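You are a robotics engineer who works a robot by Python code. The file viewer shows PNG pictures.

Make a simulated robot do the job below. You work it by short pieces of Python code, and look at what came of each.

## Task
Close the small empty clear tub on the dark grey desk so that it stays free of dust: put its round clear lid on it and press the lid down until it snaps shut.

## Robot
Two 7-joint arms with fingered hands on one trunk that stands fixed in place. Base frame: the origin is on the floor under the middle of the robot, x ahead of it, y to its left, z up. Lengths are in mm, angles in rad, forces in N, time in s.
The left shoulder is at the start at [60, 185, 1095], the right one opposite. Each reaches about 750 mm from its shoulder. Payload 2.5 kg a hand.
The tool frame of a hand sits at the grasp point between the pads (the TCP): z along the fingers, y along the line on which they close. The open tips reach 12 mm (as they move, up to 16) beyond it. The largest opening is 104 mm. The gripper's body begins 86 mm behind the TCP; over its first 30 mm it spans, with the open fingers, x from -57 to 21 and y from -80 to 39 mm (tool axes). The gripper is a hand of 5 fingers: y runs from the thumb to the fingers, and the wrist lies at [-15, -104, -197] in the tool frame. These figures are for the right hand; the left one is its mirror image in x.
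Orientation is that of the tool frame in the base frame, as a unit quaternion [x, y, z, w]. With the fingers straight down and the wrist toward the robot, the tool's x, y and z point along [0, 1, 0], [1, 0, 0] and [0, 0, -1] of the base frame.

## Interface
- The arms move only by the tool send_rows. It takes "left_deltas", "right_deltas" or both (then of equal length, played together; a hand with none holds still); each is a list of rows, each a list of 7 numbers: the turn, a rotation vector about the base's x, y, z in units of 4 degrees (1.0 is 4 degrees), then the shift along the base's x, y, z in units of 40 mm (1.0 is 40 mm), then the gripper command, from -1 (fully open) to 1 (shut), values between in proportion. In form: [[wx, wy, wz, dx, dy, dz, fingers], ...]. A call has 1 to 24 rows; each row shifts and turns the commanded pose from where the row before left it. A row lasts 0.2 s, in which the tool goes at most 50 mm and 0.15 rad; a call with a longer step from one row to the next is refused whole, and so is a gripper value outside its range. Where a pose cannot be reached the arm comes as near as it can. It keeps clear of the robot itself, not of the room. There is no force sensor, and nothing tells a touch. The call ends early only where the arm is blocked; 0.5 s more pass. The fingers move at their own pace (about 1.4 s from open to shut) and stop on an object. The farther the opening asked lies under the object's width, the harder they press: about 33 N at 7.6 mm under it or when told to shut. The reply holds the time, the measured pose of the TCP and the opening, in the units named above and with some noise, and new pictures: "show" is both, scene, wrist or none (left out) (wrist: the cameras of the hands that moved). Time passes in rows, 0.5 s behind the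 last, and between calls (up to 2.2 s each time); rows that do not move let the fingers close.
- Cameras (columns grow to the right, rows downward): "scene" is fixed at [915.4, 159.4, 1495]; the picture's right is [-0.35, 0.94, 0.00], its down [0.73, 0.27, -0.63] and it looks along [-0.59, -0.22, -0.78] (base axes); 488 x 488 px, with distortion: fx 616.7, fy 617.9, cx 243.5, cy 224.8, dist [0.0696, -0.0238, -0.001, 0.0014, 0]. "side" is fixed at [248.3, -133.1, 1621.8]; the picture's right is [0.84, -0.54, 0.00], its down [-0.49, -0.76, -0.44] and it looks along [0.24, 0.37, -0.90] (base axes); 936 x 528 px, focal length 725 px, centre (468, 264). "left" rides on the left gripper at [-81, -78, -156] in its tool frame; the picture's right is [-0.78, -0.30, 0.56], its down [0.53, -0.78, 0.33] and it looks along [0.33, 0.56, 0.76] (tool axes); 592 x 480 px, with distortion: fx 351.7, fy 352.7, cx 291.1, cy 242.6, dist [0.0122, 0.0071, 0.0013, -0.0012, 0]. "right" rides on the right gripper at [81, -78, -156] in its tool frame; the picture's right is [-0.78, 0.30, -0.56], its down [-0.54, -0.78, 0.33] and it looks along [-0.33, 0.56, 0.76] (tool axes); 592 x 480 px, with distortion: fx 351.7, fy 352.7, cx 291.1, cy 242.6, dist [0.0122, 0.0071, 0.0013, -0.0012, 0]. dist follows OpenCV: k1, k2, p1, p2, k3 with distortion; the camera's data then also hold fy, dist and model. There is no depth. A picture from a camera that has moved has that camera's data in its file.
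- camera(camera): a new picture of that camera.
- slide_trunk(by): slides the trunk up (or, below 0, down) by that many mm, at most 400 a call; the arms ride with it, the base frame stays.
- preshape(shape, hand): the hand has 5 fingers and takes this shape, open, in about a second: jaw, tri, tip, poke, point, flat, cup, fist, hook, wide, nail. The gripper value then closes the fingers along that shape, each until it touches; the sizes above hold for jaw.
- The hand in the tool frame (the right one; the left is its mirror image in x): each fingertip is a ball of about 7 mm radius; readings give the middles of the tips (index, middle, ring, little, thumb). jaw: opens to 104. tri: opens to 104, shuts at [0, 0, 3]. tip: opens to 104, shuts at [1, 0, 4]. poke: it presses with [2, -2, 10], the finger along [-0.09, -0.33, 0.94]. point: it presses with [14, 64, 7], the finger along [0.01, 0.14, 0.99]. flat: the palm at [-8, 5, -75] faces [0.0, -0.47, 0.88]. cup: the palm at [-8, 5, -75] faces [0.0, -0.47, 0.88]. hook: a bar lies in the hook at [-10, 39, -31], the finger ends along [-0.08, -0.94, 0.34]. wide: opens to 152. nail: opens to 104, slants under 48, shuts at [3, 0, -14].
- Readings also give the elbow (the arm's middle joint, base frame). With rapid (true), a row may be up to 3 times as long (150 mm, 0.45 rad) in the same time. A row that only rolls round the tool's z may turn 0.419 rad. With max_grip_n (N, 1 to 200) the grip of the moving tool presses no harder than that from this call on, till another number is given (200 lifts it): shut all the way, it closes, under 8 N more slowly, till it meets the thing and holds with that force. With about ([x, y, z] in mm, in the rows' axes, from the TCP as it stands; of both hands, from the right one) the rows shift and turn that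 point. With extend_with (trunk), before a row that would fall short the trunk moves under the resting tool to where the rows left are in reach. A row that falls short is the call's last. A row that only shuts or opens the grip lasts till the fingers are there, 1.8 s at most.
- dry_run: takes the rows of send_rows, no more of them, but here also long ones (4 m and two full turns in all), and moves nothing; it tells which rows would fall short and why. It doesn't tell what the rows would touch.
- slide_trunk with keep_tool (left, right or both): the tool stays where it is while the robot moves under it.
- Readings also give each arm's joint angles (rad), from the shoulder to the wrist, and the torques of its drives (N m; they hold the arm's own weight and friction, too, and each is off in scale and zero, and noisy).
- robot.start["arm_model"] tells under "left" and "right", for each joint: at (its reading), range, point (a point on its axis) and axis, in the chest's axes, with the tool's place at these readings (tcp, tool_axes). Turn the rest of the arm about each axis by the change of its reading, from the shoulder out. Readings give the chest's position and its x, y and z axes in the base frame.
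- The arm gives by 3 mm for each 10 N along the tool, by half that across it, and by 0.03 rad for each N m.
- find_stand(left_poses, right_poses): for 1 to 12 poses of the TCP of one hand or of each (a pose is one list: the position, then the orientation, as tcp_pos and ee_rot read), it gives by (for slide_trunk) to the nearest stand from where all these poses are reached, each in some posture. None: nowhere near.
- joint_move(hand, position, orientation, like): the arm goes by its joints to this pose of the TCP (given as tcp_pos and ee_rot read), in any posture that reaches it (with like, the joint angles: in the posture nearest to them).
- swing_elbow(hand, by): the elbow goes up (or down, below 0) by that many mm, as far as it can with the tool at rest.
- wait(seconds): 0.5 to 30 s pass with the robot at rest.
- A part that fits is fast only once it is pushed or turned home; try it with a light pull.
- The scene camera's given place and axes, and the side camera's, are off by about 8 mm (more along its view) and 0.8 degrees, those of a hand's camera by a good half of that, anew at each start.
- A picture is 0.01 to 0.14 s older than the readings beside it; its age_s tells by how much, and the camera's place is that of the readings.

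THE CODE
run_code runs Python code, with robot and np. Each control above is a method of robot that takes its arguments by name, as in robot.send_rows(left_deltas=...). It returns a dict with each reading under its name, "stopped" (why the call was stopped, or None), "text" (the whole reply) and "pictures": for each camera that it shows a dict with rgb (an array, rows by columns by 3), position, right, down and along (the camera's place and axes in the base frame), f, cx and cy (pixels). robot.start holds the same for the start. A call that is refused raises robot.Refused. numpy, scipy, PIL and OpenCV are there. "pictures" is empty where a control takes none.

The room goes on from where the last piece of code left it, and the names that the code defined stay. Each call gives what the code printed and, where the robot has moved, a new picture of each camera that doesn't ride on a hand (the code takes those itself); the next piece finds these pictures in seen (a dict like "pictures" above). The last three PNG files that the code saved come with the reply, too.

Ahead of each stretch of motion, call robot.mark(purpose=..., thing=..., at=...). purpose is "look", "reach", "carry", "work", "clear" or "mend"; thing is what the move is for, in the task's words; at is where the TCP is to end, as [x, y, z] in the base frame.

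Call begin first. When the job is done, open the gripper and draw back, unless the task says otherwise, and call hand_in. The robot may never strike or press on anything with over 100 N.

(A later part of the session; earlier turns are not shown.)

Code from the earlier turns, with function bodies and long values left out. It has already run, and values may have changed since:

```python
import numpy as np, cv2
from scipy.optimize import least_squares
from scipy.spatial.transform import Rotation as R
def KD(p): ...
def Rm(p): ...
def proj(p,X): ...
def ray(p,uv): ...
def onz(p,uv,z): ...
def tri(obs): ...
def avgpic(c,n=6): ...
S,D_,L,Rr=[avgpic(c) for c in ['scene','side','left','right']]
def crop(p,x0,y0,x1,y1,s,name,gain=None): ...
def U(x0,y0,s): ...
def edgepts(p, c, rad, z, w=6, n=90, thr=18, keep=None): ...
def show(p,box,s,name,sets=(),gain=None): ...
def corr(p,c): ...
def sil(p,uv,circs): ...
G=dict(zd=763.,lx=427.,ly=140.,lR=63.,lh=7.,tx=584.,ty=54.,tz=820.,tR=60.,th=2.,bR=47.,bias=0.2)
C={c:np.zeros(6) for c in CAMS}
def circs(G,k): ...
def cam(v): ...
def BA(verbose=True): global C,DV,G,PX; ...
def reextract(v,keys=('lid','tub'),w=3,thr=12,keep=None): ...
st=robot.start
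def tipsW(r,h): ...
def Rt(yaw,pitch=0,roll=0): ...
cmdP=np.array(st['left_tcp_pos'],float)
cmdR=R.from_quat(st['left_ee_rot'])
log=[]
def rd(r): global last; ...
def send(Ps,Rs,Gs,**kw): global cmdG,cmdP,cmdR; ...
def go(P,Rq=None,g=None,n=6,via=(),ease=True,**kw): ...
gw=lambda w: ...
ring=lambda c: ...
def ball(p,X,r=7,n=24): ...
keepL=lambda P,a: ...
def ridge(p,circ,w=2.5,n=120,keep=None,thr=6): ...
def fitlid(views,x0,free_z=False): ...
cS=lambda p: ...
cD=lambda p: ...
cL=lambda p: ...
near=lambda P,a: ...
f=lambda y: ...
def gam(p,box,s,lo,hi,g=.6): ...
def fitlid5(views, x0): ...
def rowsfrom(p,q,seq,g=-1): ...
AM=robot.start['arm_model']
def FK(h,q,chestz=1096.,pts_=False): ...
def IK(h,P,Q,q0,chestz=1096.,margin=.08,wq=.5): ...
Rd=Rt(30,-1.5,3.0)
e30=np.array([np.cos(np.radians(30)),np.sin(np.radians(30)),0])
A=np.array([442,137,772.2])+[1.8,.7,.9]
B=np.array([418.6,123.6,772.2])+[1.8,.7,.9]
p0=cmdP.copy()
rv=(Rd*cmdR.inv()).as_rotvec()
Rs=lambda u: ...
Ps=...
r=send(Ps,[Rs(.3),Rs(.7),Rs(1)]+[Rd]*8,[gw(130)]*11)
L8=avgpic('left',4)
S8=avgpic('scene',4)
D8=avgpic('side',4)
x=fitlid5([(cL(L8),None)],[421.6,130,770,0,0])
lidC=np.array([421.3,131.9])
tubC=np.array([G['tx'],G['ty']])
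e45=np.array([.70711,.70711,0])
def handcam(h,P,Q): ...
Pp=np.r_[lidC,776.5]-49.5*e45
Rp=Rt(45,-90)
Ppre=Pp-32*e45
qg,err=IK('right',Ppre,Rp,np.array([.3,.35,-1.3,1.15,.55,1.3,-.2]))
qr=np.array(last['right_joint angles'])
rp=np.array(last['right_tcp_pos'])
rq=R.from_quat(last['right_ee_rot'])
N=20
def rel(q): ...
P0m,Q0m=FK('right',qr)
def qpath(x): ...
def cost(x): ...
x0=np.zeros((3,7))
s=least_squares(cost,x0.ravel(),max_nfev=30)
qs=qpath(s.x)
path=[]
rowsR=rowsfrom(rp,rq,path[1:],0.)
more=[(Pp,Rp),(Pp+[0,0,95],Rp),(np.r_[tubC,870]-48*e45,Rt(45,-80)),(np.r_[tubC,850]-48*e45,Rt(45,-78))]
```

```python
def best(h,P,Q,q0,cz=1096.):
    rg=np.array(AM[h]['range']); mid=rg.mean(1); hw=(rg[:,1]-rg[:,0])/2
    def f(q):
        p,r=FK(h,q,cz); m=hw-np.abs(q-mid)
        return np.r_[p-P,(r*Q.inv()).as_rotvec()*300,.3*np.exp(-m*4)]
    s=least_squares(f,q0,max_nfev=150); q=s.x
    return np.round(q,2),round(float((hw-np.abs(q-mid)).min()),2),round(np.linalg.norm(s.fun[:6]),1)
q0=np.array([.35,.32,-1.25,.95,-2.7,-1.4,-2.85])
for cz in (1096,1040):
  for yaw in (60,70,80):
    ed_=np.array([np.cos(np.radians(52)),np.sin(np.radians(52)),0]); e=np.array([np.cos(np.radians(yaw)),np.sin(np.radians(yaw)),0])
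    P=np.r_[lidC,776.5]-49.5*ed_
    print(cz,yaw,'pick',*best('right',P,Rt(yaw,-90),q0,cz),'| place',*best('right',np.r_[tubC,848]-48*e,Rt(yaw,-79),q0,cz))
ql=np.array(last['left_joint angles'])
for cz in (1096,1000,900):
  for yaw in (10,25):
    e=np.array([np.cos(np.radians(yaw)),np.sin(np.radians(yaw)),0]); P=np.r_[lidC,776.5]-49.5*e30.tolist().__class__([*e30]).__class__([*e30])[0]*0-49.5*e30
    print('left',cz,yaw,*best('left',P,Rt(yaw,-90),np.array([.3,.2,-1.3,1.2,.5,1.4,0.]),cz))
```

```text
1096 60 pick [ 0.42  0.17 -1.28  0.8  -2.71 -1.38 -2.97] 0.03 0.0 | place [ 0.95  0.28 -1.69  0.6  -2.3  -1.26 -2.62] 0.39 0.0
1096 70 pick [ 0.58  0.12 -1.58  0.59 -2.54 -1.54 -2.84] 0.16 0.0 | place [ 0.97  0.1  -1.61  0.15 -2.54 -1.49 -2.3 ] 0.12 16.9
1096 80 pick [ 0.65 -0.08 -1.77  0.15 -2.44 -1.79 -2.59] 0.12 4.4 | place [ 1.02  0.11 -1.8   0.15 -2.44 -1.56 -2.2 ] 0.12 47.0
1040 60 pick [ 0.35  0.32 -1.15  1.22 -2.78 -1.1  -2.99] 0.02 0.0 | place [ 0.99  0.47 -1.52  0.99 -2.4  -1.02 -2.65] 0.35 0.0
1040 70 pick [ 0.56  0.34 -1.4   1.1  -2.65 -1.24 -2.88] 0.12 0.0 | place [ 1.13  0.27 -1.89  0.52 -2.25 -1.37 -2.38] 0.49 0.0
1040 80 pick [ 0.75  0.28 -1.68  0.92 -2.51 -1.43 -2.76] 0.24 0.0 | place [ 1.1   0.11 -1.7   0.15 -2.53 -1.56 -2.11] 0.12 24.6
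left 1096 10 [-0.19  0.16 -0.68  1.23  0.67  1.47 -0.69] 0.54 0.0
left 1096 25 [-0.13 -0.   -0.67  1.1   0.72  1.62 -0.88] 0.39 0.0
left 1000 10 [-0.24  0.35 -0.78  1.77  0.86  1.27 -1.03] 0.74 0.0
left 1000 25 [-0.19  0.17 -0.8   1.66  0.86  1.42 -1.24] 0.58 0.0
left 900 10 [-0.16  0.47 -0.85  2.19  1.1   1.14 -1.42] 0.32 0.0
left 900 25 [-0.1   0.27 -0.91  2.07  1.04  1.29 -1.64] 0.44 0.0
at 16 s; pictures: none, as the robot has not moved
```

```python
ev=lambda a:np.array([np.cos(np.radians(a)),np.sin(np.radians(a)),0])
def swing(yaw,dirn,n=13):
    Pp=np.r_[lidC,776.5]-49.5*ev(dirn); Rp=Rt(yaw,-90); Ppre=Pp-38*ev(yaw)
    rv=(Rp*cmdR.inv()).as_rotvec(); t=np.arange(1,n+1)/n; u=.35*(1-np.cos(np.pi*t))/2+.65*t
    seq=[]
    for s_ in u:
        P=cmdP+(Ppre-cmdP)*s_**1.3+np.array([0,0,45*np.sin(np.pi*s_**.75)])
        seq.append((P,R.from_rotvec(rv*s_)*cmdR))
    return seq,Pp,Rp
for yaw,dirn in [(15,35),(20,38),(25,40),(30,42),(35,45)]:
    seq,Pp,Rp=swing(yaw,dirn)
    more=[(Pp,Rp),(Pp+[0,0,50],Rp),(Pp+[20,-10,95],Rp),(np.r_[tubC,870]-48*ev(yaw),Rt(yaw,-82)),(np.r_[tubC,846]-48*ev(yaw),Rt(yaw,-78)),(np.r_[tubC,835]-100*ev(yaw),Rt(yaw,-78))]
    print(yaw,robot.dry_run(left_deltas=rowsfrom(cmdP,cmdR,seq+more,gw(104)))['text'])
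```

```text
15 every row is in reach
left fingertips at the last pose, as now bent (base frame): [[498.0, 24.0, 905.0], [494.0, 41.0, 905.0], [486.0, 56.0, 906.0], [463.0, 66.0, 907.0], [467.0, 22.0, 764.0]]
20 every row is in reach
left fingertips at the last pose, as now bent (base frame): [[500.0, 17.0, 905.0], [496.0, 33.0, 905.0], [486.0, 48.0, 906.0], [462.0, 55.0, 907.0], [470.0, 12.0, 764.0]]
25 every row is in reach
left fingertips at the last pose, as now bent (base frame): [[504.0, 10.0, 905.0], [498.0, 26.0, 905.0], [487.0, 40.0, 906.0], [463.0, 45.0, 907.0], [474.0, 3.0, 764.0]]
30 every row is in reach
left fingertips at the last pose, as now bent (base frame): [[508.0, 3.0, 905.0], [501.0, 18.0, 905.0], [489.0, 31.0, 906.0], [464.0, 34.0, 907.0], [479.0, -7.0, 764.0]]
35 left hand would fall short: row 17, 19 (row 17: the arm would meet the robot's body; short by 8.0 mm and 0.0 rad; the last pose is in reach with the trunk moved by -50.0 mm; with extend_with the robot looks for a place from which the rows are in reach)
left fingertips at the last pose, as now bent (base frame): [[513.0, -3.0, 905.0], [504.0, 11.0, 905.0], [491.0, 23.0, 906.0], [466.0, 24.0, 907.0], [484.0, -16.0, 764.0]]
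at 16 s; pictures: scene, side
```

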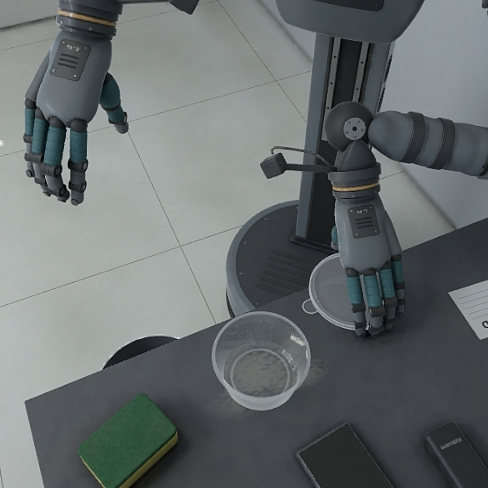

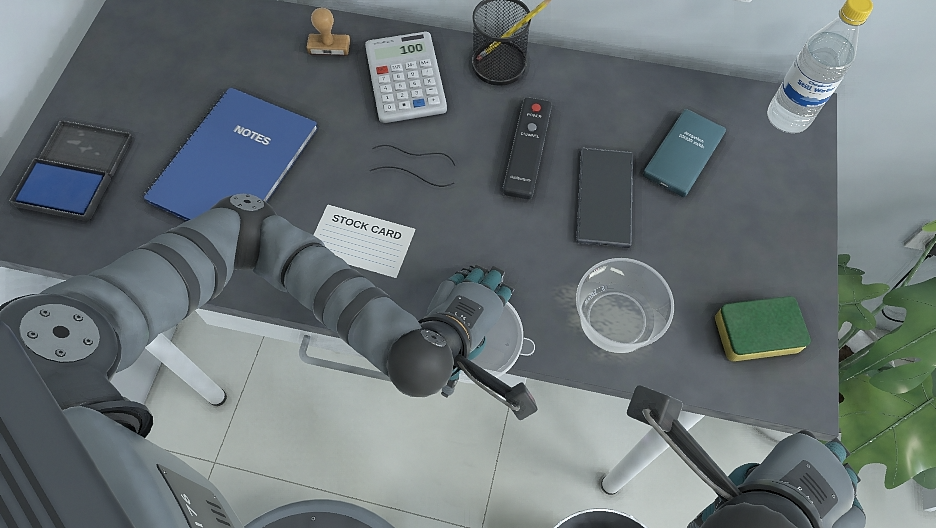

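```python
YAW=28
Pp=np.r_[lidC,776.5]-49.5*ev(YAW); Rp=Rt(YAW,-90); Ppre=Pp-34*ev(YAW)
def tipsAt(w):
    a=np.array([[-6,58.5,3.2],[11,59,4.2],[28,60,.3],[43,57,-19],[0,-59,2]]); b=np.array([[-6.3,71,-5.5],[11,72,-4.3],[28,72,-7.7],[43,69,-28],[0,-72.5,-6.5]])
    return a+(b-a)*(w-104)/26
def clear(X):
    rad=np.linalg.norm(X[:,:2]-lidC,axis=1); dl=np.hypot(np.maximum(rad-61.3,0),np.maximum(np.abs(X[:,2]-773.5)-4,0))-7
    dd=np.hypot(np.maximum(361-X@e45,0),np.maximum(X[:,2]-769.7,0))-7
    return np.round(dl),np.round(dd)
n=13; rv=(Rp*cmdR.inv()).as_rotvec(); t=np.arange(1,n+1)/n; u=.3*(1-np.cos(np.pi*t))/2+.7*t
seq=[(cmdP+np.r_[1.5*e30[:2],5],cmdR)]; ws=[130]
for s_ in u:
    P=cmdP+(Ppre+[1.5,.5,.8]-cmdP)*s_**1.1+np.array([0,0,30*np.sin(np.pi*s_**.6)])
    seq.append((P,R.from_rotvec(rv*s_)*cmdR)); ws.append(130-26*np.clip((s_-.3)/.7,0,1))
for (P,Q),w in zip(seq,ws): print(np.round(P),round(w),*clear(P-[1.5,.5,.8]+Q.apply(tipsAt(w))))
rows=rowsfrom(cmdP,cmdR,seq,gw(104)); print(max(np.linalg.norm(r[:3])*4*np.pi/180 for r in rows))
print(robot.dry_run(left_deltas=rows)['text'])
```

```text
[422. 125. 778.] 130 [ 2.  2.  7. 27. 10.] [ 8.  7. 12. 33. 41.]
[417. 123. 789.] 130 [18. 17. 22. 42. 16.] [25. 25. 29. 50. 47.]
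[413. 121. 797.] 130 [32. 32. 36. 56. 20.] [40. 40. 44. 64. 50.]
[408. 119. 802.] 130 [45. 44. 48. 67. 22.] [52. 52. 56. 75. 52.]
[403. 117. 804.] 130 [55. 55. 58. 76. 25.] [63. 63. 66. 84. 54.]
[397. 114. 804.] 128 [62. 62. 65. 80. 26.] [69. 69. 73. 88. 54.]
[390. 111. 803.] 124 [65. 65. 69. 82. 27.] [73. 73. 76. 90. 53.]
[384. 108. 800.] 121 [67. 67. 70. 81. 30.] [75. 75. 78. 89. 52.]
[377. 105. 796.] 118 [66. 67. 69. 77. 34.] [74. 74. 77. 85. 50.]
[371. 103. 792.] 114 [64. 65. 67. 73. 38.] [72. 73. 75. 81. 48.]
[365. 100. 788.] 111 [61. 62. 64. 69. 42.] [71. 70. 72. 78. 46.]
[359.  97. 784.] 109 [58. 58. 60. 67. 45.] [71. 70. 71. 77. 44.]
[354.  95. 780.] 106 [55. 55. 58. 67. 47.] [72. 70. 71. 77. 42.]
[349.  93. 777.] 104 [54. 54. 58. 68. 49.] [74. 71. 71. 77. 41.]
0.13920232208832145
every row is in reach
left fingertips at the last pose, as now bent (base frame): [[346.0, 86.0, 848.0], [339.0, 101.0, 849.0], [327.0, 114.0, 849.0], [302.0, 118.0, 845.0], [342.0, 91.0, 704.0]]
at 16 s; pictures: scene, side
```

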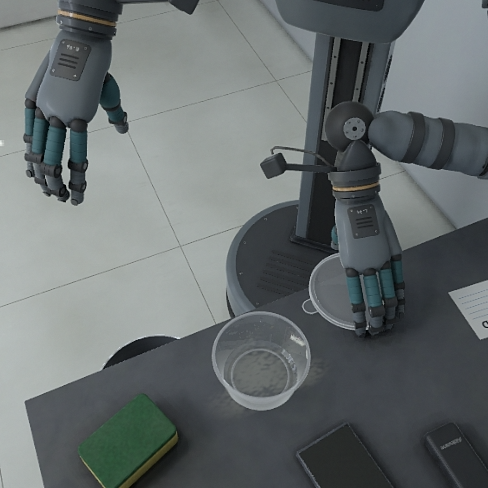

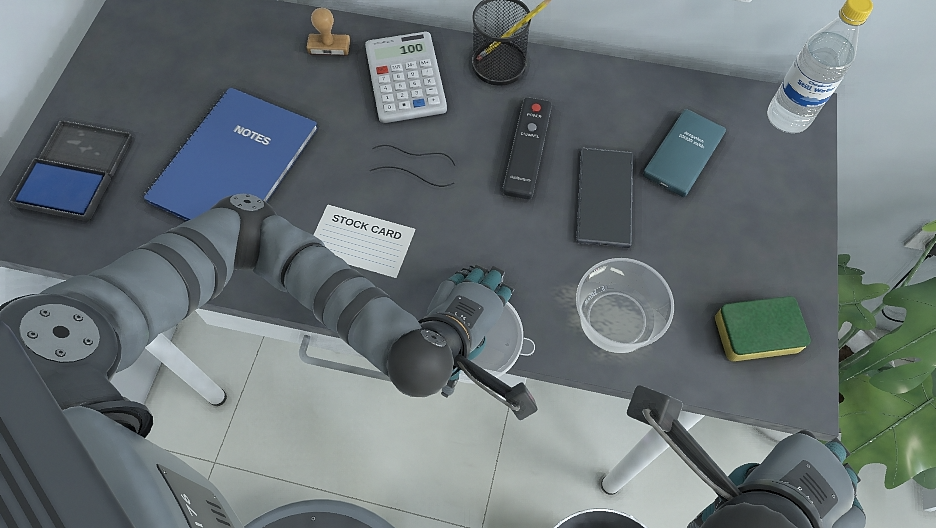

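```python
robot.mark(purpose='reach',thing='round clear lid',at=[float(round(v)) for v in Pp])
r=send([s_[0] for s_ in seq],[s_[1] for s_ in seq],[gw(w) for w in ws])
r=robot.preshape(shape='tri',hand='left'); cmdG=-1.; rd(r); pre=r
gj=lambda w:1-2*w/104
L9=avgpic('left',4); p=cL(L9); a=np.linspace(0,2*np.pi,60)
show(L9,(0,0,592,480),2,'a.png',[(proj(p,ring((*lidC,z,61.3))),(255,0,0)) for z in (770.5,776.8)]+[(ball(p,x,6.5),(0,255,0)) for x in tipsW(r,'left')])
```

```text
t 17.9 stopped None tcp [395.7, 113.3, 803.0] cmd [349.1  93.2 777.3] rot err deg [-23.67  46.62   2.24] w 124.1
 tips tool [[-5.9, 68.3, -2.6], [10.9, 70.1, -1.7], [27.6, 69.4, -4.3], [43.2, 66.9, -25.6], [-0.1, -70.2, -3.7]]
 tips base [[444.9, 132.8, 846.7], [438.3, 148.4, 847.6], [428.3, 161.8, 849.7], [407.8, 167.5, 865.5], [344.9, 85.8, 763.0]]
 q [1.621, -0.147, -2.552, 2.087, 0.836, -2.025, 3.012] tau [11.22, 0.27, 1.47, 1.13, -0.09, -1.37, -0.06] chest [4.3, -1.9, 1097.6]
t 18.8 stopped None tcp [395.4, 113.0, 802.6] cmd [349.1  93.2 777.3] rot err deg [-23.67  46.62   2.24] w 98.6
 tips tool [[-9.3, 59.1, 2.6], [9.2, 58.4, 3.8], [25.0, -6.9, -49.3], [37.5, -9.0, -55.7], [-0.1, -59.2, 1.9]]
 tips base [[442.6, 127.8, 836.4], [433.6, 144.0, 835.6], [352.6, 116.2, 838.1], [341.7, 124.2, 842.3], [355.1, 91.5, 764.9]]
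 q [1.618, -0.147, -2.552, 2.087, 0.836, -2.026, 3.014] tau [11.78, -0.39, 1.46, 1.25, -0.02, -1.39, -0.07] chest [4.2, -1.9, 1097.6]
left pixel sd 2.096720819680873 pos sd [0. 0. 0.]
at 19 s; pictures: scene, side, a.png
```

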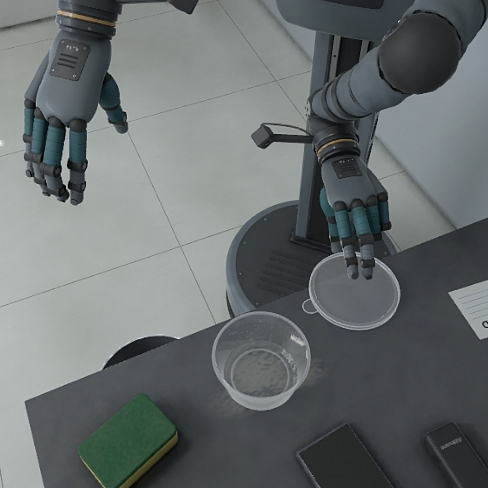

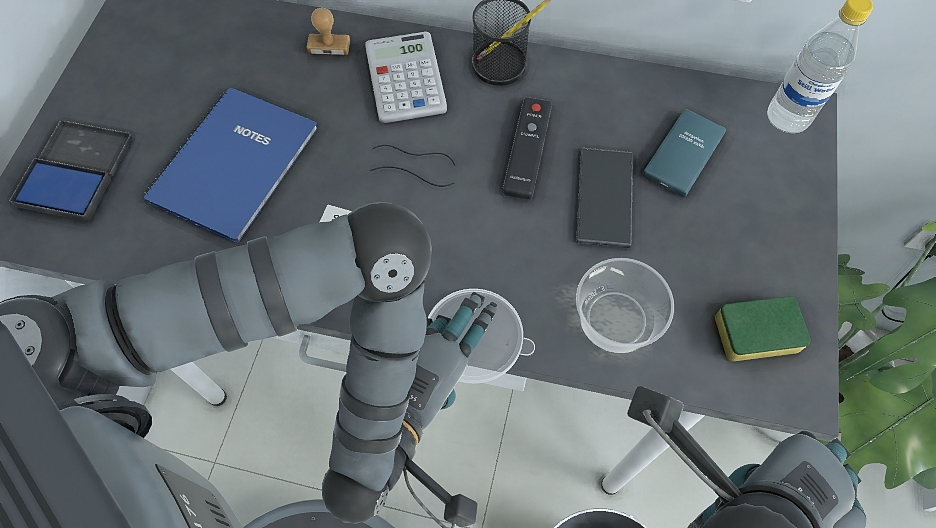

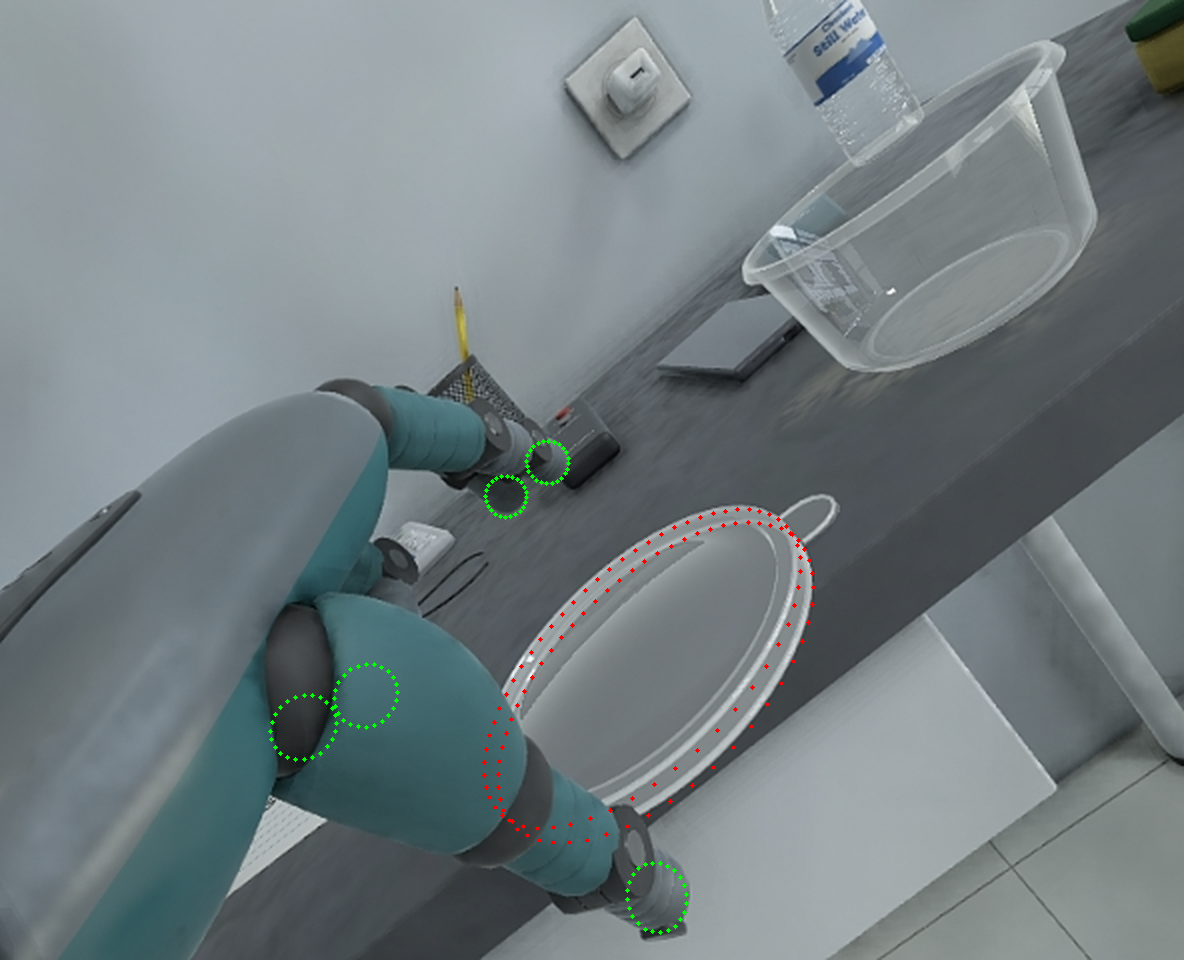

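```python
print(log[-2]['text']); print('----'); print(log[-1]['text'])
for i,(P,Q) in enumerate(seq): print(i+1,np.round(P,1),np.round((R.from_quat(last['left_ee_rot'])*Q.inv()).as_rotvec(degrees=True),1))
```

```text
time: 17.9
left_tcp_pos: [395.7, 113.3, 803.0]
left_ee_rot: [0.481, 0.815, 0.287, 0.15]
left_gripper_width: 124.1
left_shape: wide
left_fingertips: [[-5.9, 68.3, -2.6], [10.9, 70.1, -1.7], [27.6, 69.4, -4.3], [43.2, 66.9, -25.6], [-0.1, -70.2, -3.7]]
left_joint angles: [1.621, -0.147, -2.552, 2.087, 0.836, -2.025, 3.012]
left_joint torques: [11.22, 0.27, 1.47, 1.13, -0.09, -1.37, -0.06]
left_elbow: [325.8, 134.9, 1093.5]
left hand out of reach, approached as far as the arm can: row 7 (row 7: joint 3, 6, 7 at its end (1 is at the shoulder); short by 5.0 mm and 0.07 rad)
right_tcp_pos: [497.1, -180.3, 986.8]
right_ee_rot: [0.706, 0.708, 0.0, -0.001]
right_gripper_width: 103.7
right_shape: jaw
right_fingertips: [[6.5, 58.2, 3.7], [-11.2, 59.0, 4.1], [-27.9, 59.2, -0.1], [-43.1, 56.6, -18.8], [-0.7, -59.5, 2.6]]
right_joint angles: [1.422, 0.862, -1.038, 1.887, -2.068, 1.609, -2.264]
right_joint torques: [9.28, 0.22, 5.88, 0.11, -0.53, -0.47, -0.03]
right_elbow: [248.2, -378.7, 1080.4]
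left joints allow a turn about the tool's z of: [0.0, 0.0]
trunk travel left (down, up): [-650.0, 200.0]
chest position: [4.3, -1.9, 1097.6]
chest axes: [[1.0, 0.0, -0.0038], [0.0, 1.0, 0.0013], [0.0038, -0.0013, 1.0]]
----
time: 18.8
left_tcp_pos: [395.4, 113.0, 802.6]
left_ee_rot: [0.481, 0.815, 0.287, 0.15]
left_gripper_width: 98.6
left_shape: tri
left_fingertips: [[-9.3, 59.1, 2.6], [9.2, 58.4, 3.8], [25.0, -6.9, -49.3], [37.5, -9.0, -55.7], [-0.1, -59.2, 1.9]]
left_joint angles: [1.618, -0.147, -2.552, 2.087, 0.836, -2.026, 3.014]
left_joint torques: [11.78, -0.39, 1.46, 1.25, -0.02, -1.39, -0.07]
left_elbow: [329.6, 133.8, 1094.0]
right_tcp_pos: [497.1, -180.3, 986.8]
right_ee_rot: [0.707, 0.707, -0.001, -0.002]
right_gripper_width: 103.7
right_shape: jaw
right_fingertips: [[6.5, 58.2, 3.7], [-11.2, 59.0, 4.1], [-27.9, 59.2, -0.1], [-43.1, 56.6, -18.8], [-0.7, -59.5, 2.6]]
right_joint angles: [1.422, 0.862, -1.038, 1.887, -2.068, 1.609, -2.264]
right_joint torques: [9.43, 0.51, 5.99, 0.06, -0.52, -0.5, -0.02]
right_elbow: [248.2, -378.7, 1080.4]
trunk travel left (down, up): [-650.0, 200.0]
chest position: [4.2, -1.9, 1097.6]
chest axes: [[1.0, 0.0, -0.0038], [0.0, 1.0, 0.0012], [0.0038, -0.0012, 1.0]]
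1 [421.7 125.  778.1] [ 17.  -32.   -2.1]
2 [417.3 122.9 789.5] [ 14.6 -27.4  -1.8]
3 [413.2 121.1 797.1] [ 11.9 -22.2  -1.5]
4 [408.3 119.  801.7] [  8.9 -16.3  -1.2]
5 [402.8 116.6 804. ] [  5.6 -10.   -0.9]
6 [396.8 114.  804.2] [ 2.1 -3.2 -0.5]
7 [390.4 111.2 802.6] [-1.5  3.8 -0.1]
8 [383.8 108.3 799.8] [-5.1 10.9  0.3]
9 [377.2 105.5 796.1] [-8.8 17.9  0.7]
10 [370.7 102.6 792. ] [-12.3  24.6   1. ]
11 [364.5  99.9 787.9] [-15.6  31.    1.4]
12 [358.8  97.4 783.9] [-18.6  36.8   1.7]
13 [353.6  95.2 780.4] [-21.3  42.    2. ]
14 [349.1  93.2 777.3] [-23.7  46.6   2.2]
at 19 s; pictures: none, as the robot has not moved
```

```python
ql=np.array(last['left_joint angles']); rgL=np.array(AM['left']['range']); CZ=1097.
def selfmotion(h,P,Q,q0,steps=40,ds=.12,sign=1):
    q=q0.copy(); out=[]; prev=None
    def res(q): p,r=FK(h,q,CZ); return np.r_[p-P,(r*Q.inv()).as_rotvec()*300]
    for k in range(steps):
        for it in range(6):
            r0=res(q); J=np.array([(res(q+1e-5*np.eye(7)[i])-r0)/1e-5 for i in range(7)]).T
            q=q-np.linalg.pinv(J)@r0
            if np.linalg.norm(r0)<.01: break
        out.append(q.copy()); nv=np.linalg.svd(J)[2][-1]
        if prev is None: nv=nv*np.sign(nv[2])*sign
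        elif nv@prev<0: nv=-nv
        prev=nv; q=q+ds*nv
    return out
Pm,Qm=FK('left',ql,CZ); print(Pm)
for q in selfmotion('left',Pm,Qm,ql,steps=44)[::3]: print(np.round(q,2),np.round(FK('left',q,CZ,True)[2][3]))
qB,err=IK('left',Ppre,Rp,np.array([0,.1,-1.0,1.1,-2.2,-1.7,2.2]),CZ); print('B',qB,err)
for q in selfmotion('left',Ppre,Rp,qB,steps=24,sign=-1)[::3]: print(np.round(q,2),np.round(FK('left',q,CZ,True)[2][3]))
print()
for q in selfmotion('left',Ppre,Rp,qB,steps=12,sign=1)[::3]: print(np.round(q,2),np.round(FK('left',q,CZ,True)[2][3]))
```

```text
[391.81025637 113.55013474 802.72803015]
[ 1.62 -0.15 -2.55  2.09  0.84 -2.03  3.01] [ 326.  135. 1093.]
[ 1.51  0.   -2.44  2.09  0.65 -2.16  2.85] [ 328.  173. 1064.]
[ 1.39  0.13 -2.32  2.09  0.44 -2.25  2.66] [ 323.  204. 1035.]
[ 1.27  0.22 -2.2   2.09  0.22 -2.31  2.46] [ 311.  229. 1006.]
[ 1.14  0.3  -2.08  2.09  0.   -2.32  2.25] [295. 249. 979.]
[ 1.    0.36 -1.94  2.09 -0.21 -2.31  2.05] [275. 264. 952.]
[ 0.85  0.41 -1.79  2.09 -0.42 -2.26  1.85] [250. 274. 926.]
[ 0.69  0.43 -1.62  2.09 -0.61 -2.18  1.68] [221. 279. 900.]
[ 0.51  0.42 -1.45  2.09 -0.78 -2.07  1.52] [187. 277. 876.]
[ 0.33  0.38 -1.26  2.09 -0.93 -1.93  1.39] [148. 268. 855.]
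[ 0.14  0.31 -1.08  2.09 -1.07 -1.77  1.28] [107. 251. 838.]
[-0.03  0.2  -0.91  2.09 -1.19 -1.58  1.19] [ 64. 224. 829.]
[-0.19  0.06 -0.75  2.09 -1.3  -1.37  1.12] [ 25. 188. 829.]
[-0.32 -0.11 -0.62  2.09 -1.4  -1.14  1.07] [ -9. 144. 838.]
[-0.44 -0.3  -0.5   2.09 -1.51 -0.91  1.04] [-33.  97. 859.]
B [-0.06962499  0.05155515 -0.95793195  1.08344345 -2.21083542 -1.82667876
  2.09498892] 0.00018210834398009373
[-0.07  0.05 -0.96  1.08 -2.21 -1.83  2.09] [ 53. 183. 826.]
[ 0.04  0.11 -1.19  1.08 -2.01 -1.94  2.02] [ 79. 197. 827.]
[ 0.17  0.15 -1.43  1.08 -1.82 -2.07  1.97] [108. 205. 831.]
[ 0.3   0.15 -1.66  1.08 -1.62 -2.2   1.95] [137. 206. 838.]
[ 0.42  0.12 -1.89  1.08 -1.41 -2.33  1.96] [163. 200. 847.]
[ 0.52  0.08 -2.1   1.08 -1.17 -2.45  2.01] [186. 188. 857.]
[ 0.61  0.01 -2.29  1.08 -0.92 -2.54  2.1 ] [204. 174. 868.]
[ 0.67 -0.05 -2.45  1.08 -0.65 -2.61  2.23] [216. 158. 877.]

[-0.07  0.05 -0.96  1.08 -2.21 -1.83  2.09] [ 53. 183. 826.]
[-0.17 -0.04 -0.73  1.08 -2.41 -1.72  2.19] [ 30. 162. 829.]
[-0.24 -0.14 -0.51  1.08 -2.62 -1.64  2.3 ] [ 13. 137. 835.]
[-0.3  -0.26 -0.29  1.08 -2.84 -1.59  2.43] [  3. 110. 843.]
at 19 s; pictures: none, as the robot has not moved
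```

```python
tips_now=np.array(last['left_fingertips'])
handpts=np.vstack([tips_now,[[0,74,-30],[20,70,-30],[-81,-78,-156],[58,30,-90],[-24,30,-90],[0,-68,-20]]])
def report(h,qs,cz=CZ,hp=handpts):
    F=[FK(h,q,cz,True) for q in qs]; A_,B_=F[0][0],F[-1][0]; tot=0
    for i,(P,Q,J) in enumerate(F):
        X=P+Q.apply(hp); M=Q.as_matrix()
        dd=np.hypot(np.maximum(361-X@e45,0),np.maximum(X[:,2]-769.7,0)).min()
        dl=np.hypot(np.maximum(np.linalg.norm(X[:,:2]-lidC,axis=1)-61.3,0),np.maximum(np.abs(X[:,2]-773.5)-4,0)).min()
        t=np.clip((P-A_)@(B_-A_)/((B_-A_)@(B_-A_)),0,1); dev=np.linalg.norm(P-A_-t*(B_-A_))
        if i: tot+=(Q*F[i-1][1].inv()).magnitude()
        print(' ',np.round(P),'dev',round(dev),'desk',round(dd),'lid',round(dl),'z',np.round(M[:,2],2),'y',np.round(M[:,1],2),'wr',np.round(J[5]),'el',np.round(J[3]))
    print(' total turn',np.degrees(tot))
qB,_=IK('left',Ppre,Rp,np.array([-.12,0,-.84,1.08,-2.3,-1.77,2.14]),CZ)
qA=qB+[0,0,0,0,np.pi,-2*qB[5],-np.pi]; qA,_=IK('left',Ppre,Rp,qA,CZ)
for nm,qq in(('A',qA),('B',qB)):
    print(nm,np.round(qq,2)); report('left',[ql+(qq-ql)*u for u in np.linspace(0,1,11)])
```

```text
A [-0.12  0.01 -0.84  1.08  0.83  1.77 -1.  ]
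  [392. 114. 803.] dev 0 desk 47 lid 20 z [ 0.52  0.33 -0.79] y [0.69 0.38 0.61] wr [209.  23. 895.] el [ 326.  135. 1093.]
  [305.  33. 701.] dev 105 desk 57 lid 40 z [ 0.03  0.2  -0.98] y [0.96 0.25 0.08] wr [195. -18. 889.] el [ 322.  136. 1049.]
  [205. -71. 667.] dev 243 desk 181 lid 153 z [-0.39  0.03 -0.92] y [ 0.92 -0.08 -0.39] wr [188. -53. 889.] el [ 311.  138. 1007.]
  [ 133. -176.  697.] dev 353 desk 290 lid 267 z [-0.64 -0.15 -0.76] y [ 0.7  -0.52 -0.49] wr [190. -81. 891.] el [293. 141. 967.]
  [ 110. -263.  766.] dev 427 desk 369 lid 352 z [-0.73 -0.37 -0.58] y [ 0.56 -0.8  -0.19] wr [201. -99. 889.] el [270. 144. 931.]
  [ 144. -315.  841.] dev 461 desk 386 lid 374 z [-0.65 -0.65 -0.4 ] y [ 0.6  -0.76  0.27] wr [ 216. -107.  878.] el [241. 147. 899.]
  [ 221. -322.  896.] dev 450 desk 344 lid 347 z [-0.35 -0.92 -0.19] y [ 0.66 -0.38  0.64] wr [ 232. -103.  854.] el [207. 151. 872.]
  [ 316. -276.  911.] dev 394 desk 263 lid 283 z [ 0.14 -0.99 -0.01] y [0.57 0.08 0.82] wr [240. -88. 818.] el [169. 156. 851.]
  [ 390. -179.  883.] dev 295 desk 180 lid 176 z [ 0.68 -0.73  0.06] y [0.3  0.35 0.89] wr [235. -62. 772.] el [128. 161. 836.]
  [406. -46. 829.] dev 158 desk 117 lid 94 z [ 0.98 -0.17  0.02] y [0.03 0.29 0.96] wr [211. -28. 721.] el [ 85. 167. 828.]
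  [348.  93. 777.] dev 0 desk 48 lid 56 z [ 0.88  0.47 -0.  ] y [0. 0. 1.] wr [166.  13. 672.] el [ 41. 173. 827.]
 total turn 342.74764197356166
B [-0.12  0.01 -0.84  1.08 -2.31 -1.77  2.14]
  [392. 114. 803.] dev 0 desk 47 lid 20 z [ 0.52  0.33 -0.79] y [0.69 0.38 0.61] wr [209.  23. 895.] el [ 326.  135. 1093.]
  [386.  13. 776.] dev 89 desk 39 lid 34 z [ 0.53  0.   -0.85] y [0.77 0.41 0.49] wr [195. -18. 889.] el [ 322.  136. 1049.]
  [384. -68. 784.] dev 165 desk 86 lid 95 z [ 0.56 -0.26 -0.79] y [0.79 0.46 0.41] wr [188. -53. 889.] el [ 311.  138. 1007.]
  [ 395. -115.  809.] dev 216 desk 118 lid 125 z [ 0.63 -0.41 -0.66] y [0.75 0.55 0.37] wr [190. -81. 891.] el [293. 141. 967.]
  [ 417. -125.  837.] dev 237 desk 126 lid 134 z [ 0.73 -0.43 -0.52] y [0.65 0.66 0.38] wr [201. -99. 889.] el [270. 144. 931.]
  [ 439. -104.  854.] dev 227 desk 121 lid 125 z [ 0.85 -0.34 -0.4 ] y [0.5  0.76 0.42] wr [ 216. -107.  878.] el [241. 147. 899.]
  [451. -60. 856.] dev 191 desk 113 lid 104 z [ 0.93 -0.16 -0.32] y [0.31 0.8  0.51] wr [ 231. -103.  854.] el [207. 151. 872.]
  [447.  -9. 847.] dev 141 desk 95 lid 85 z [ 0.97  0.05 -0.25] y [0.13 0.75 0.64] wr [240. -88. 818.] el [169. 156. 851.]
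  [426.  38. 829.] dev 87 desk 56 lid 53 z [ 0.95  0.25 -0.18] y [-0.01  0.59  0.81] wr [235. -62. 772.] el [128. 161. 836.]
  [392.  73. 806.] dev 38 desk 42 lid 28 z [ 0.91  0.4  -0.09] y [-0.05  0.33  0.94] wr [211. -28. 721.] el [ 85. 167. 828.]
  [348.  93. 776.] dev 0 desk 48 lid 56 z [0.88 0.47 0.  ] y [-0.  0.  1.] wr [166.  13. 672.] el [ 41. 173. 827.]
 total turn 151.2713798377254
at 19 s; pictures: none, as the robot has not moved
```

```python
def summ(qs):
    F=[FK('left',q,CZ,True) for q in qs]; A_,B_=F[0][0],F[-1][0]; dev=0;dm=1e9;zm=1e9;tot=0;ln=0
    for i,(P,Q,J) in enumerate(F):
        X=P+Q.apply(handpts)
        dd=np.hypot(np.maximum(361-X@e45,0),np.maximum(X[:,2]-769.7,0)).min()
        dl=np.hypot(np.maximum(np.linalg.norm(X[:,:2]-lidC,axis=1)-61.3,0),np.maximum(np.abs(X[:,2]-773.5)-4,0)).min()
        t=np.clip((P-A_)@(B_-A_)/((B_-A_)@(B_-A_)),0,1); dev=max(dev,np.linalg.norm(P-A_-t*(B_-A_))); zm=min(zm,P[2])
        if i: dm=min(dm,dd,dl); tot+=(Q*F[i-1][1].inv()).magnitude(); ln+=np.linalg.norm(P-F[i-1][0])
    return round(dev),round(dm),round(zm),round(np.degrees(tot)),round(ln)
for P,yaw,pit in [(Ppre,28,-90),((350,60,790),15,-85),((355,40,795),8,-80),((360,30,800),0,-75),((360,60,795),5,-70),((370,60,795),5,-60)]:
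    for q0 in ([-.12,0,-.84,1.08,-2.3,-1.77,2.14],[0,.15,-1.2,1.2,-1.8,-1.85,1.9]):
        q,e_r=IK('left',np.array(P,float),Rt(yaw,pit),np.array(q0),CZ,margin=.12)
        print(np.round(P),yaw,pit,np.round(q,2),round(e_r,1),summ([ql+(q-ql)*u for u in np.linspace(0,1,41)]))
print('self motion at other headings')
for P,yaw,pit in [((385,85,800),5,-42),((380,75,800),-5,-45),((380,70,800),-15,-45)]:
    q,e_r=IK('left',np.array(P,float),Rt(yaw,pit),ql,CZ,margin=.03); sm=np.array(selfmotion('left',np.array(P,float),Rt(yaw,pit),q,steps=42))
    print(P,yaw,pit,np.round(q,2),round(e_r,1),'min j6',sm[:,5].min().round(2),'end',np.round(sm[-1],2))
```

```text
[348.  93. 776.] 28 -90 [-0.12  0.01 -0.84  1.08 -2.31 -1.77  2.14] 0.0 (237, 27, 776, 152, 580)
[348.  93. 776.] 28 -90 [-0.01  0.09 -1.08  1.08 -2.11 -1.89  2.05] 0.0 (205, 28, 774, 130, 487)
[350  60 790] 15 -85 [-0.18  0.13 -0.93  1.35 -2.29 -1.54  2.12] 0.0 (207, 19, 764, 151, 560)
[350  60 790] 15 -85 [ 0.06  0.25 -1.33  1.35 -1.96 -1.78  1.97] 0.0 (153, 19, 763, 113, 400)
[355  40 795] 8 -80 [-0.2   0.2  -0.97  1.5  -2.23 -1.37  2.09] 0.0 (194, 15, 757, 151, 559)
[355  40 795] 8 -80 [ 0.07  0.31 -1.36  1.5  -1.91 -1.64  1.94] 0.0 (137, 15, 755, 112, 393)
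[360  30 800] 0 -75 [-0.21  0.3  -0.99  1.67 -2.13 -1.2   2.06] 0.0 (188, 10, 749, 151, 559)
[360  30 800] 0 -75 [ 0.09  0.42 -1.39  1.67 -1.83 -1.49  1.93] 0.0 (129, 10, 748, 113, 387)
[360  60 795] 5 -70 [-0.26  0.34 -0.94  1.76 -2.03 -1.18  1.97] 0.0 (218, 7, 745, 151, 586)
[360  60 795] 5 -70 [ 0.05  0.47 -1.34  1.76 -1.74 -1.5   1.86] 0.0 (152, 7, 743, 111, 403)
[370  60 795] 5 -60 [-0.26  0.36 -0.93  1.93 -1.75 -1.09  1.73] 0.0 (234, 3, 737, 147, 616)
[370  60 795] 5 -60 [ 0.06  0.5  -1.3   1.93 -1.53 -1.42  1.7 ] 0.0 (164, 3, 737, 109, 428)
self motion at other headings
(385, 85, 800) 5 -42 [ 1.02  0.53 -2.14  2.22 -0.59 -1.98  1.96] 0.0 min j6 -1.98 end [-0.7  -0.48 -0.21  2.22 -0.21 -0.17 -0.29]
(380, 75, 800) -5 -45 [ 1.23  0.44 -2.47  2.23 -0.59 -1.98  2.18] 0.0 min j6 -1.98 end [-0.65 -0.15 -0.25  2.23 -0.34 -0.19  0.07]
(380, 70, 800) -15 -45 [ 1.29  0.56 -2.54  2.25 -0.75 -1.76  2.19] 0.0 min j6 -1.76 end [-0.57  0.09 -0.25  2.25 -0.03 -0.24 -0.03]
at 19 s; pictures: none, as the robot has not moved
```

```python
Pj=np.array([344,76,788.]); Rj=Rt(21,-90)
qj,e_r=IK('left',Pj,Rj,np.array([0,.15,-1.2,1.2,-1.8,-1.85,1.9]),CZ,margin=.17); print(np.round(qj,3),e_r,summ([ql+(qj-ql)*u for u in np.linspace(0,1,41)]))
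report('left',[ql+(qj-ql)*u for u in (0,.03,.06,.1,.15,.2,.3,.4,.5,.6,.7,.8,.9,1)])
```

```text
[-1.000e-03  1.670e-01 -1.183e+00  1.205e+00 -2.096e+00 -1.837e+00
  2.026e+00] 0.0007567698032438498 (182, 23, 770, 125, 451)
  [392. 114. 803.] dev 0 desk 47 lid 20 z [ 0.52  0.33 -0.79] y [0.69 0.38 0.61] wr [209.  23. 895.] el [ 326.  135. 1093.]
  [391.  88. 791.] dev 21 desk 52 lid 39 z [ 0.52  0.24 -0.82] y [0.72 0.38 0.58] wr [205.  14. 891.] el [ 326.  136. 1080.]
  [390.  64. 782.] dev 40 desk 41 lid 33 z [ 0.53  0.16 -0.83] y [0.74 0.39 0.55] wr [202.   4. 888.] el [ 325.  138. 1068.]
  [388.  32. 774.] dev 63 desk 32 lid 23 z [ 0.53  0.06 -0.84] y [0.76 0.39 0.51] wr [198.  -8. 885.] el [ 323.  141. 1052.]
  [387.  -3. 770.] dev 92 desk 42 lid 45 z [ 0.54 -0.05 -0.84] y [0.78 0.41 0.48] wr [194. -22. 882.] el [ 319.  144. 1031.]
  [387. -34. 771.] dev 119 desk 60 lid 68 z [ 0.56 -0.15 -0.82] y [0.78 0.42 0.45] wr [192. -34. 879.] el [ 314.  147. 1011.]
  [394. -76. 783.] dev 161 desk 86 lid 95 z [ 0.61 -0.29 -0.73] y [0.76 0.47 0.44] wr [191. -55. 873.] el [299. 154. 973.]
  [408. -92. 800.] dev 180 desk 95 lid 103 z [ 0.7  -0.34 -0.63] y [0.69 0.55 0.47] wr [195. -69. 864.] el [278. 161. 938.]
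  [423. -82. 813.] dev 178 desk 93 lid 99 z [ 0.8  -0.3  -0.52] y [0.58 0.62 0.53] wr [202. -76. 850.] el [251. 169. 906.]
  [431. -54. 819.] dev 159 desk 90 lid 88 z [ 0.89 -0.19 -0.42] y [0.43 0.65 0.63] wr [208. -74. 828.] el [221. 177. 879.]
  [428. -15. 818.] dev 127 desk 89 lid 79 z [ 0.94 -0.02 -0.33] y [0.28 0.61 0.74] wr [210. -63. 798.] el [186. 185. 857.]
  [412.  23. 812.] dev 85 desk 78 lid 59 z [ 0.96  0.14 -0.24] y [0.14 0.49 0.86] wr [204. -43. 762.] el [148. 194. 841.]
  [383.  55. 802.] dev 41 desk 63 lid 46 z [ 0.95  0.28 -0.12] y [0.04 0.28 0.96] wr [186. -15. 722.] el [108. 203. 831.]
  [344.  76. 788.] dev 0 desk 62 lid 52 z [ 0.93  0.36 -0.  ] y [ 0. -0.  1.] wr [154.  19. 684.] el [ 67. 212. 828.]
 total turn 124.16127662274599
at 19 s; pictures: none, as the robot has not moved
```

```python
robot.mark(purpose='reach',thing='round clear lid',at=[float(round(v)) for v in Pp])
r=robot.joint_move(hand='left',position=[float(v) for v in Pj],orientation=[float(v) for v in Rj.as_quat()],like=[float(v) for v in qj])
cmdP,cmdR=Pj.copy(),Rj; rd(r); print(r['text'][:900])
L9=avgpic('left',4); p=cL(L9)
show(L9,(0,0,592,480),2,'a.png',[(proj(p,ring((*lidC,z,61.3))),(255,0,0)) for z in (770.5,776.8)]+[(ball(p,x,6.5),(0,255,0)) for x in tipsW(r,'left')])
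```

```text
Traceback (most recent call last):
  File "code34", line 3, in <module>
    r=robot.joint_move(hand='left',position=[float(v) for v in Pj],orientation=[float(v) for v in Rj.as_quat()],like=[float(v) for v in qj])
Refused: it found no way there; nothing moved
at 19 s; pictures: scene, side
```

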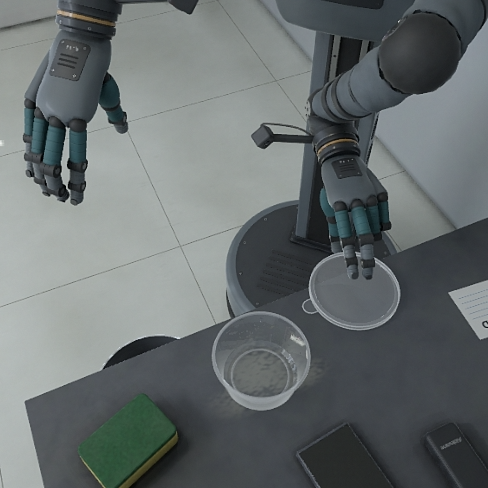

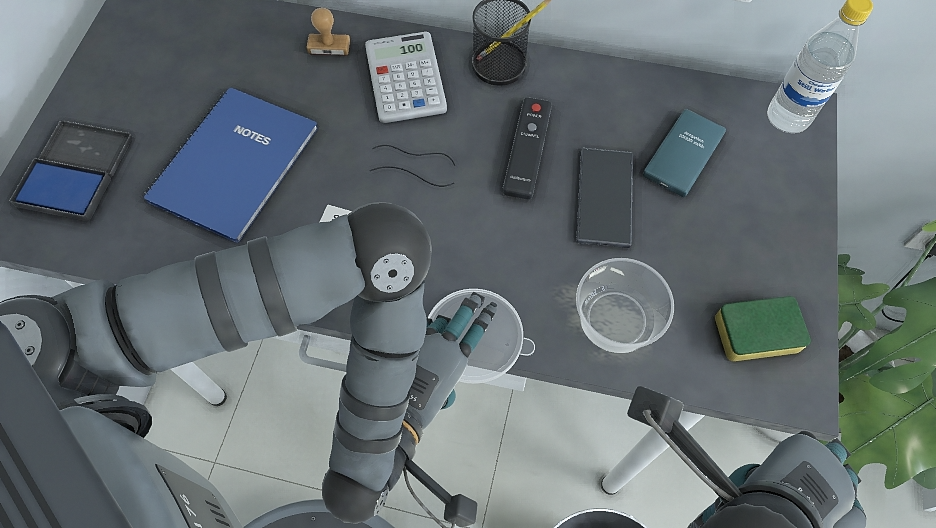

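```python
cmdP=np.array(last['left_tcp_pos'],float); cmdR=R.from_quat(last['left_ee_rot'])
P1=np.array([372,88,803.]); R1=Rt(-2,-44)
rv=(R1*cmdR.inv()).as_rotvec(); us_=[.17,.38,.6,.82,1.]
seq1=[(cmdP+(P1-cmdP)*u,R.from_rotvec(rv*u)*cmdR) for u in us_]
print(np.linalg.norm(rv)*.22)
d=robot.dry_run(left_deltas=rowsfrom(cmdP,cmdR,seq1,gj(60))); print(d['text'])
q1,e_r=IK('left',P1,R1,ql,CZ,margin=.03); sm=np.array(selfmotion('left',P1,R1,q1,steps=30)); print(np.round(q1,2),e_r)
for q in sm[::3]: print(np.round(q,2),np.round(FK('left',q,CZ,True)[2][3]))
if 'every row' in d['text']:
    robot.mark(purpose='mend',thing='round clear lid',at=[372,88,803])
    r=send([s_[0] for s_ in seq1],[s_[1] for s_ in seq1],[gj(60)]*5); print(r['left_elbow'],'out of reach' in r['text'])
```

```text
0.12389786348315467
left hand would fall short: row 1, 2, 3, 4, 5 (row 1: joint 3, 6, 7 at its end (1 is at the shoulder); short by 5.0 mm and 0.07 rad; another posture of the arm reaches the last pose; with extend_with the robot looks for a place from which the rows are in reach)
left fingertips at the last pose, as now bent (base frame): [[415.0, 77.0, 842.0], [416.0, 95.0, 841.0], [332.0, 114.0, 834.0], [327.0, 126.0, 837.0], [330.0, 89.0, 760.0]]
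[ 1.15  0.53 -2.38  2.27 -0.65 -1.98  2.08] 0.008026006744595157
[ 1.15  0.53 -2.38  2.27 -0.65 -1.98  2.08] [273. 310. 986.]
[ 0.99  0.65 -2.19  2.27 -0.78 -1.85  1.93] [241. 335. 963.]
[ 0.8   0.73 -1.98  2.27 -0.87 -1.72  1.81] [207. 352. 942.]
[ 0.59  0.78 -1.75  2.27 -0.95 -1.59  1.71] [171. 361. 924.]
[ 0.37  0.79 -1.52  2.27 -1.01 -1.46  1.62] [136. 363. 907.]
[ 0.16  0.76 -1.29  2.27 -1.06 -1.32  1.53] [ 99. 358. 892.]
[-0.04  0.7  -1.06  2.27 -1.1  -1.17  1.45] [ 60. 346. 879.]
[-0.23  0.59 -0.85  2.27 -1.13 -1.    1.35] [ 20. 324. 868.]
[-0.39  0.45 -0.67  2.27 -1.15 -0.81  1.24] [-20. 292. 861.]
[-0.51  0.28 -0.51  2.27 -1.13 -0.61  1.1 ] [-54. 250. 860.]
at 19 s; pictures: scene, side
```

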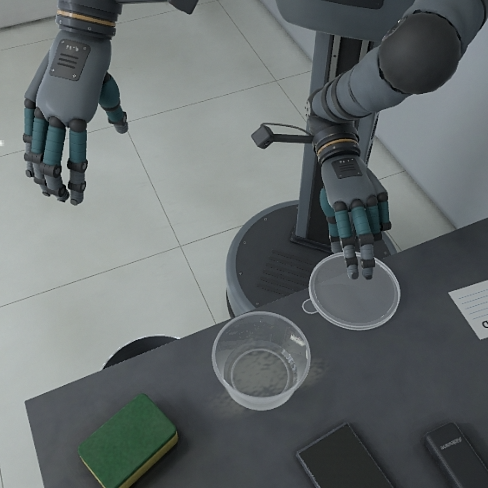

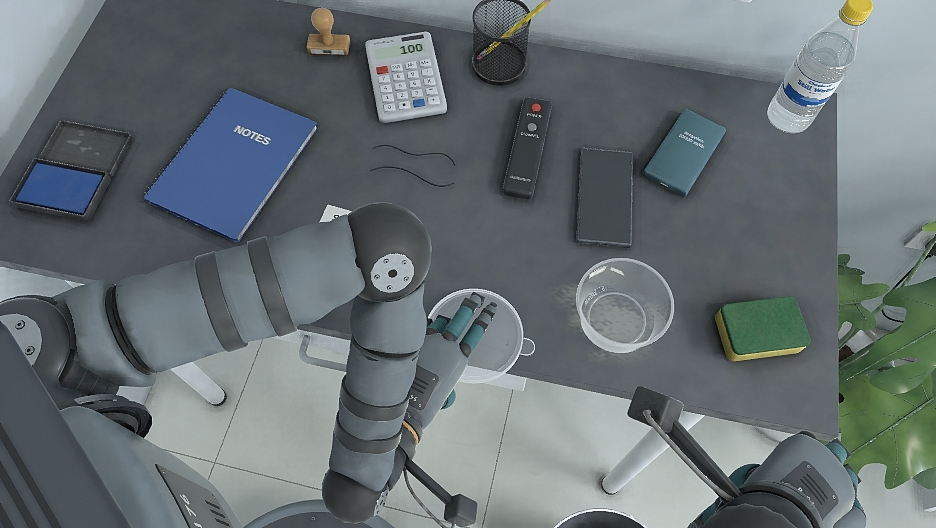

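```python
Pm,Qm=FK('left',ql,CZ); dP=cmdP-Pm; dQ=cmdR*Qm.inv(); print(dP,dQ.as_rotvec(degrees=True))
def q2seq(qs): return [(FK('left',q,CZ)[0]+dP,dQ*FK('left',q,CZ)[1]) for q in qs]
def optpath(qa,qb,N,lim6=1.88):
    def qp(x):
        u=np.linspace(0,1,N+1)[:,None]; B=x.reshape(3,7)
        return qa+(qb-qa)*u+sum(np.sin(np.pi*(k+1)*u)*B[k] for k in range(3))
    def cost(x):
        qs=qp(x); F=[FK('left',q,CZ) for q in qs]; r=[]
        for i in range(N):
            r+=list((F[i+1][0]-F[i][0])/20); r+=list((F[i+1][1]*F[i][1].inv()).as_rotvec()/.1); r+=list((qs[i+1]-qs[i])/.35)
            q=qs[i+1]; fade=min(1,(i+1)/3)
            r+=[40*max(0,-q[5]-(2.02+(lim6-2.02)*fade)),40*max(0,-q[2]-(2.55-.15*fade)),40*max(0,q[6]-(3.0-.2*fade))]
            X=F[i+1][0]+dP+F[i+1][1].apply(handpts)
            dd=np.hypot(np.maximum(361-X@e45,0),np.maximum(X[:,2]-769.7,0)); dl=np.hypot(np.maximum(np.linalg.norm(X[:,:2]-lidC,axis=1)-61.3,0),np.maximum(np.abs(X[:,2]-773.5)-4,0))
            r+=list(np.maximum(0,30-np.minimum(dd,dl))/4)
        return np.array(r)
    return qp(least_squares(cost,np.zeros(21),max_nfev=40).x)
qs=optpath(ql,qj,20); report('left',qs[::2]); print(np.round(qs[::2],2))
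sq=q2seq(qs[1:]); rows=rowsfrom(cmdP,cmdR,sq,gj(60)); print('max turn',max(np.linalg.norm(r[:3])*4*np.pi/180 for r in rows))
print(robot.dry_run(left_deltas=rows)['text'])
```

```text
[ 3.58974363 -0.55013474 -0.12803015] [ 0.01402673  0.17646791 -0.25966196]
  [392. 114. 803.] dev 0 desk 47 lid 20 z [ 0.52  0.33 -0.79] y [0.69 0.38 0.61] wr [209.  23. 895.] el [ 326.  135. 1093.]
  [417.  72. 781.] dev 52 desk 38 lid 30 z [ 0.49  0.19 -0.85] y [0.78 0.34 0.52] wr [233.  14. 894.] el [ 329.  169. 1072.]
  [440.  46. 776.] dev 86 desk 33 lid 37 z [ 0.52  0.11 -0.85] y [0.81 0.25 0.53] wr [249.  14. 888.] el [ 325.  201. 1045.]
  [450.  35. 776.] dev 101 desk 36 lid 37 z [ 0.58  0.07 -0.81] y [0.79 0.17 0.58] wr [249.  18. 874.] el [ 312.  227. 1007.]
  [445.  31. 774.] dev 100 desk 40 lid 33 z [ 0.66  0.07 -0.75] y [0.74 0.13 0.66] wr [235.  19. 852.] el [287. 244. 962.]
  [432.  32. 774.] dev 92 desk 45 lid 32 z [ 0.75  0.09 -0.66] y [0.65 0.13 0.75] wr [215.  15. 825.] el [251. 252. 917.]
  [417.  35. 775.] dev 80 desk 52 lid 36 z [ 0.83  0.14 -0.54] y [0.53 0.14 0.84] wr [195.   8. 794.] el [206. 250. 878.]
  [400.  42. 777.] dev 63 desk 61 lid 46 z [ 0.89  0.21 -0.41] y [0.39 0.12 0.91] wr [181.   3. 761.] el [161. 241. 852.]
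  [383.  52. 779.] dev 45 desk 66 lid 56 z [ 0.92  0.28 -0.27] y [0.25 0.08 0.96] wr [170.   4. 730.] el [122. 231. 837.]
  [365.  64. 783.] dev 23 desk 63 lid 56 z [ 0.94  0.33 -0.13] y [0.12 0.04 0.99] wr [162.   9. 705.] el [ 92. 221. 830.]
  [344.  76. 788.] dev 0 desk 62 lid 52 z [ 0.93  0.36 -0.  ] y [ 0. -0.  1.] wr [154.  19. 684.] el [ 67. 212. 828.]
 total turn 80.4814782830889
[[ 1.62 -0.15 -2.55  2.09  0.84 -2.03  3.01]
 [ 1.54 -0.01 -2.43  2.    0.55 -1.93  2.75]
 [ 1.43  0.11 -2.32  1.94  0.27 -1.87  2.5 ]
 [ 1.27  0.22 -2.2   1.91 -0.03 -1.86  2.28]
 [ 1.07  0.29 -2.08  1.87 -0.35 -1.87  2.1 ]
 [ 0.84  0.32 -1.94  1.81 -0.68 -1.88  1.96]
 [ 0.61  0.31 -1.8   1.7  -1.02 -1.86  1.88]
 [ 0.4   0.28 -1.64  1.57 -1.34 -1.82  1.85]
 [ 0.23  0.24 -1.48  1.42 -1.63 -1.79  1.87]
 [ 0.1   0.2  -1.33  1.3  -1.88 -1.8   1.94]
 [-0.    0.17 -1.18  1.2  -2.1  -1.84  2.03]]
max turn 0.09452174681472698
left hand would fall short: row 10, 11, 12, 13, 14, 15, 16, 17, 18, 19, 20 (row 10: joint 3, 6 at its end (1 is at the shoulder); short by 5.0 mm and 0.035 rad; another posture of the arm reaches the last pose; with extend_with the robot looks for a place from which the rows are in reach)
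left fingertips at the last pose, as now bent (base frame): [[353.0, 68.0, 847.0], [347.0, 85.0, 846.0], [291.0, 80.0, 781.0], [281.0, 90.0, 779.0], [348.0, 75.0, 729.0]]
at 19 s; pictures: scene, side
```

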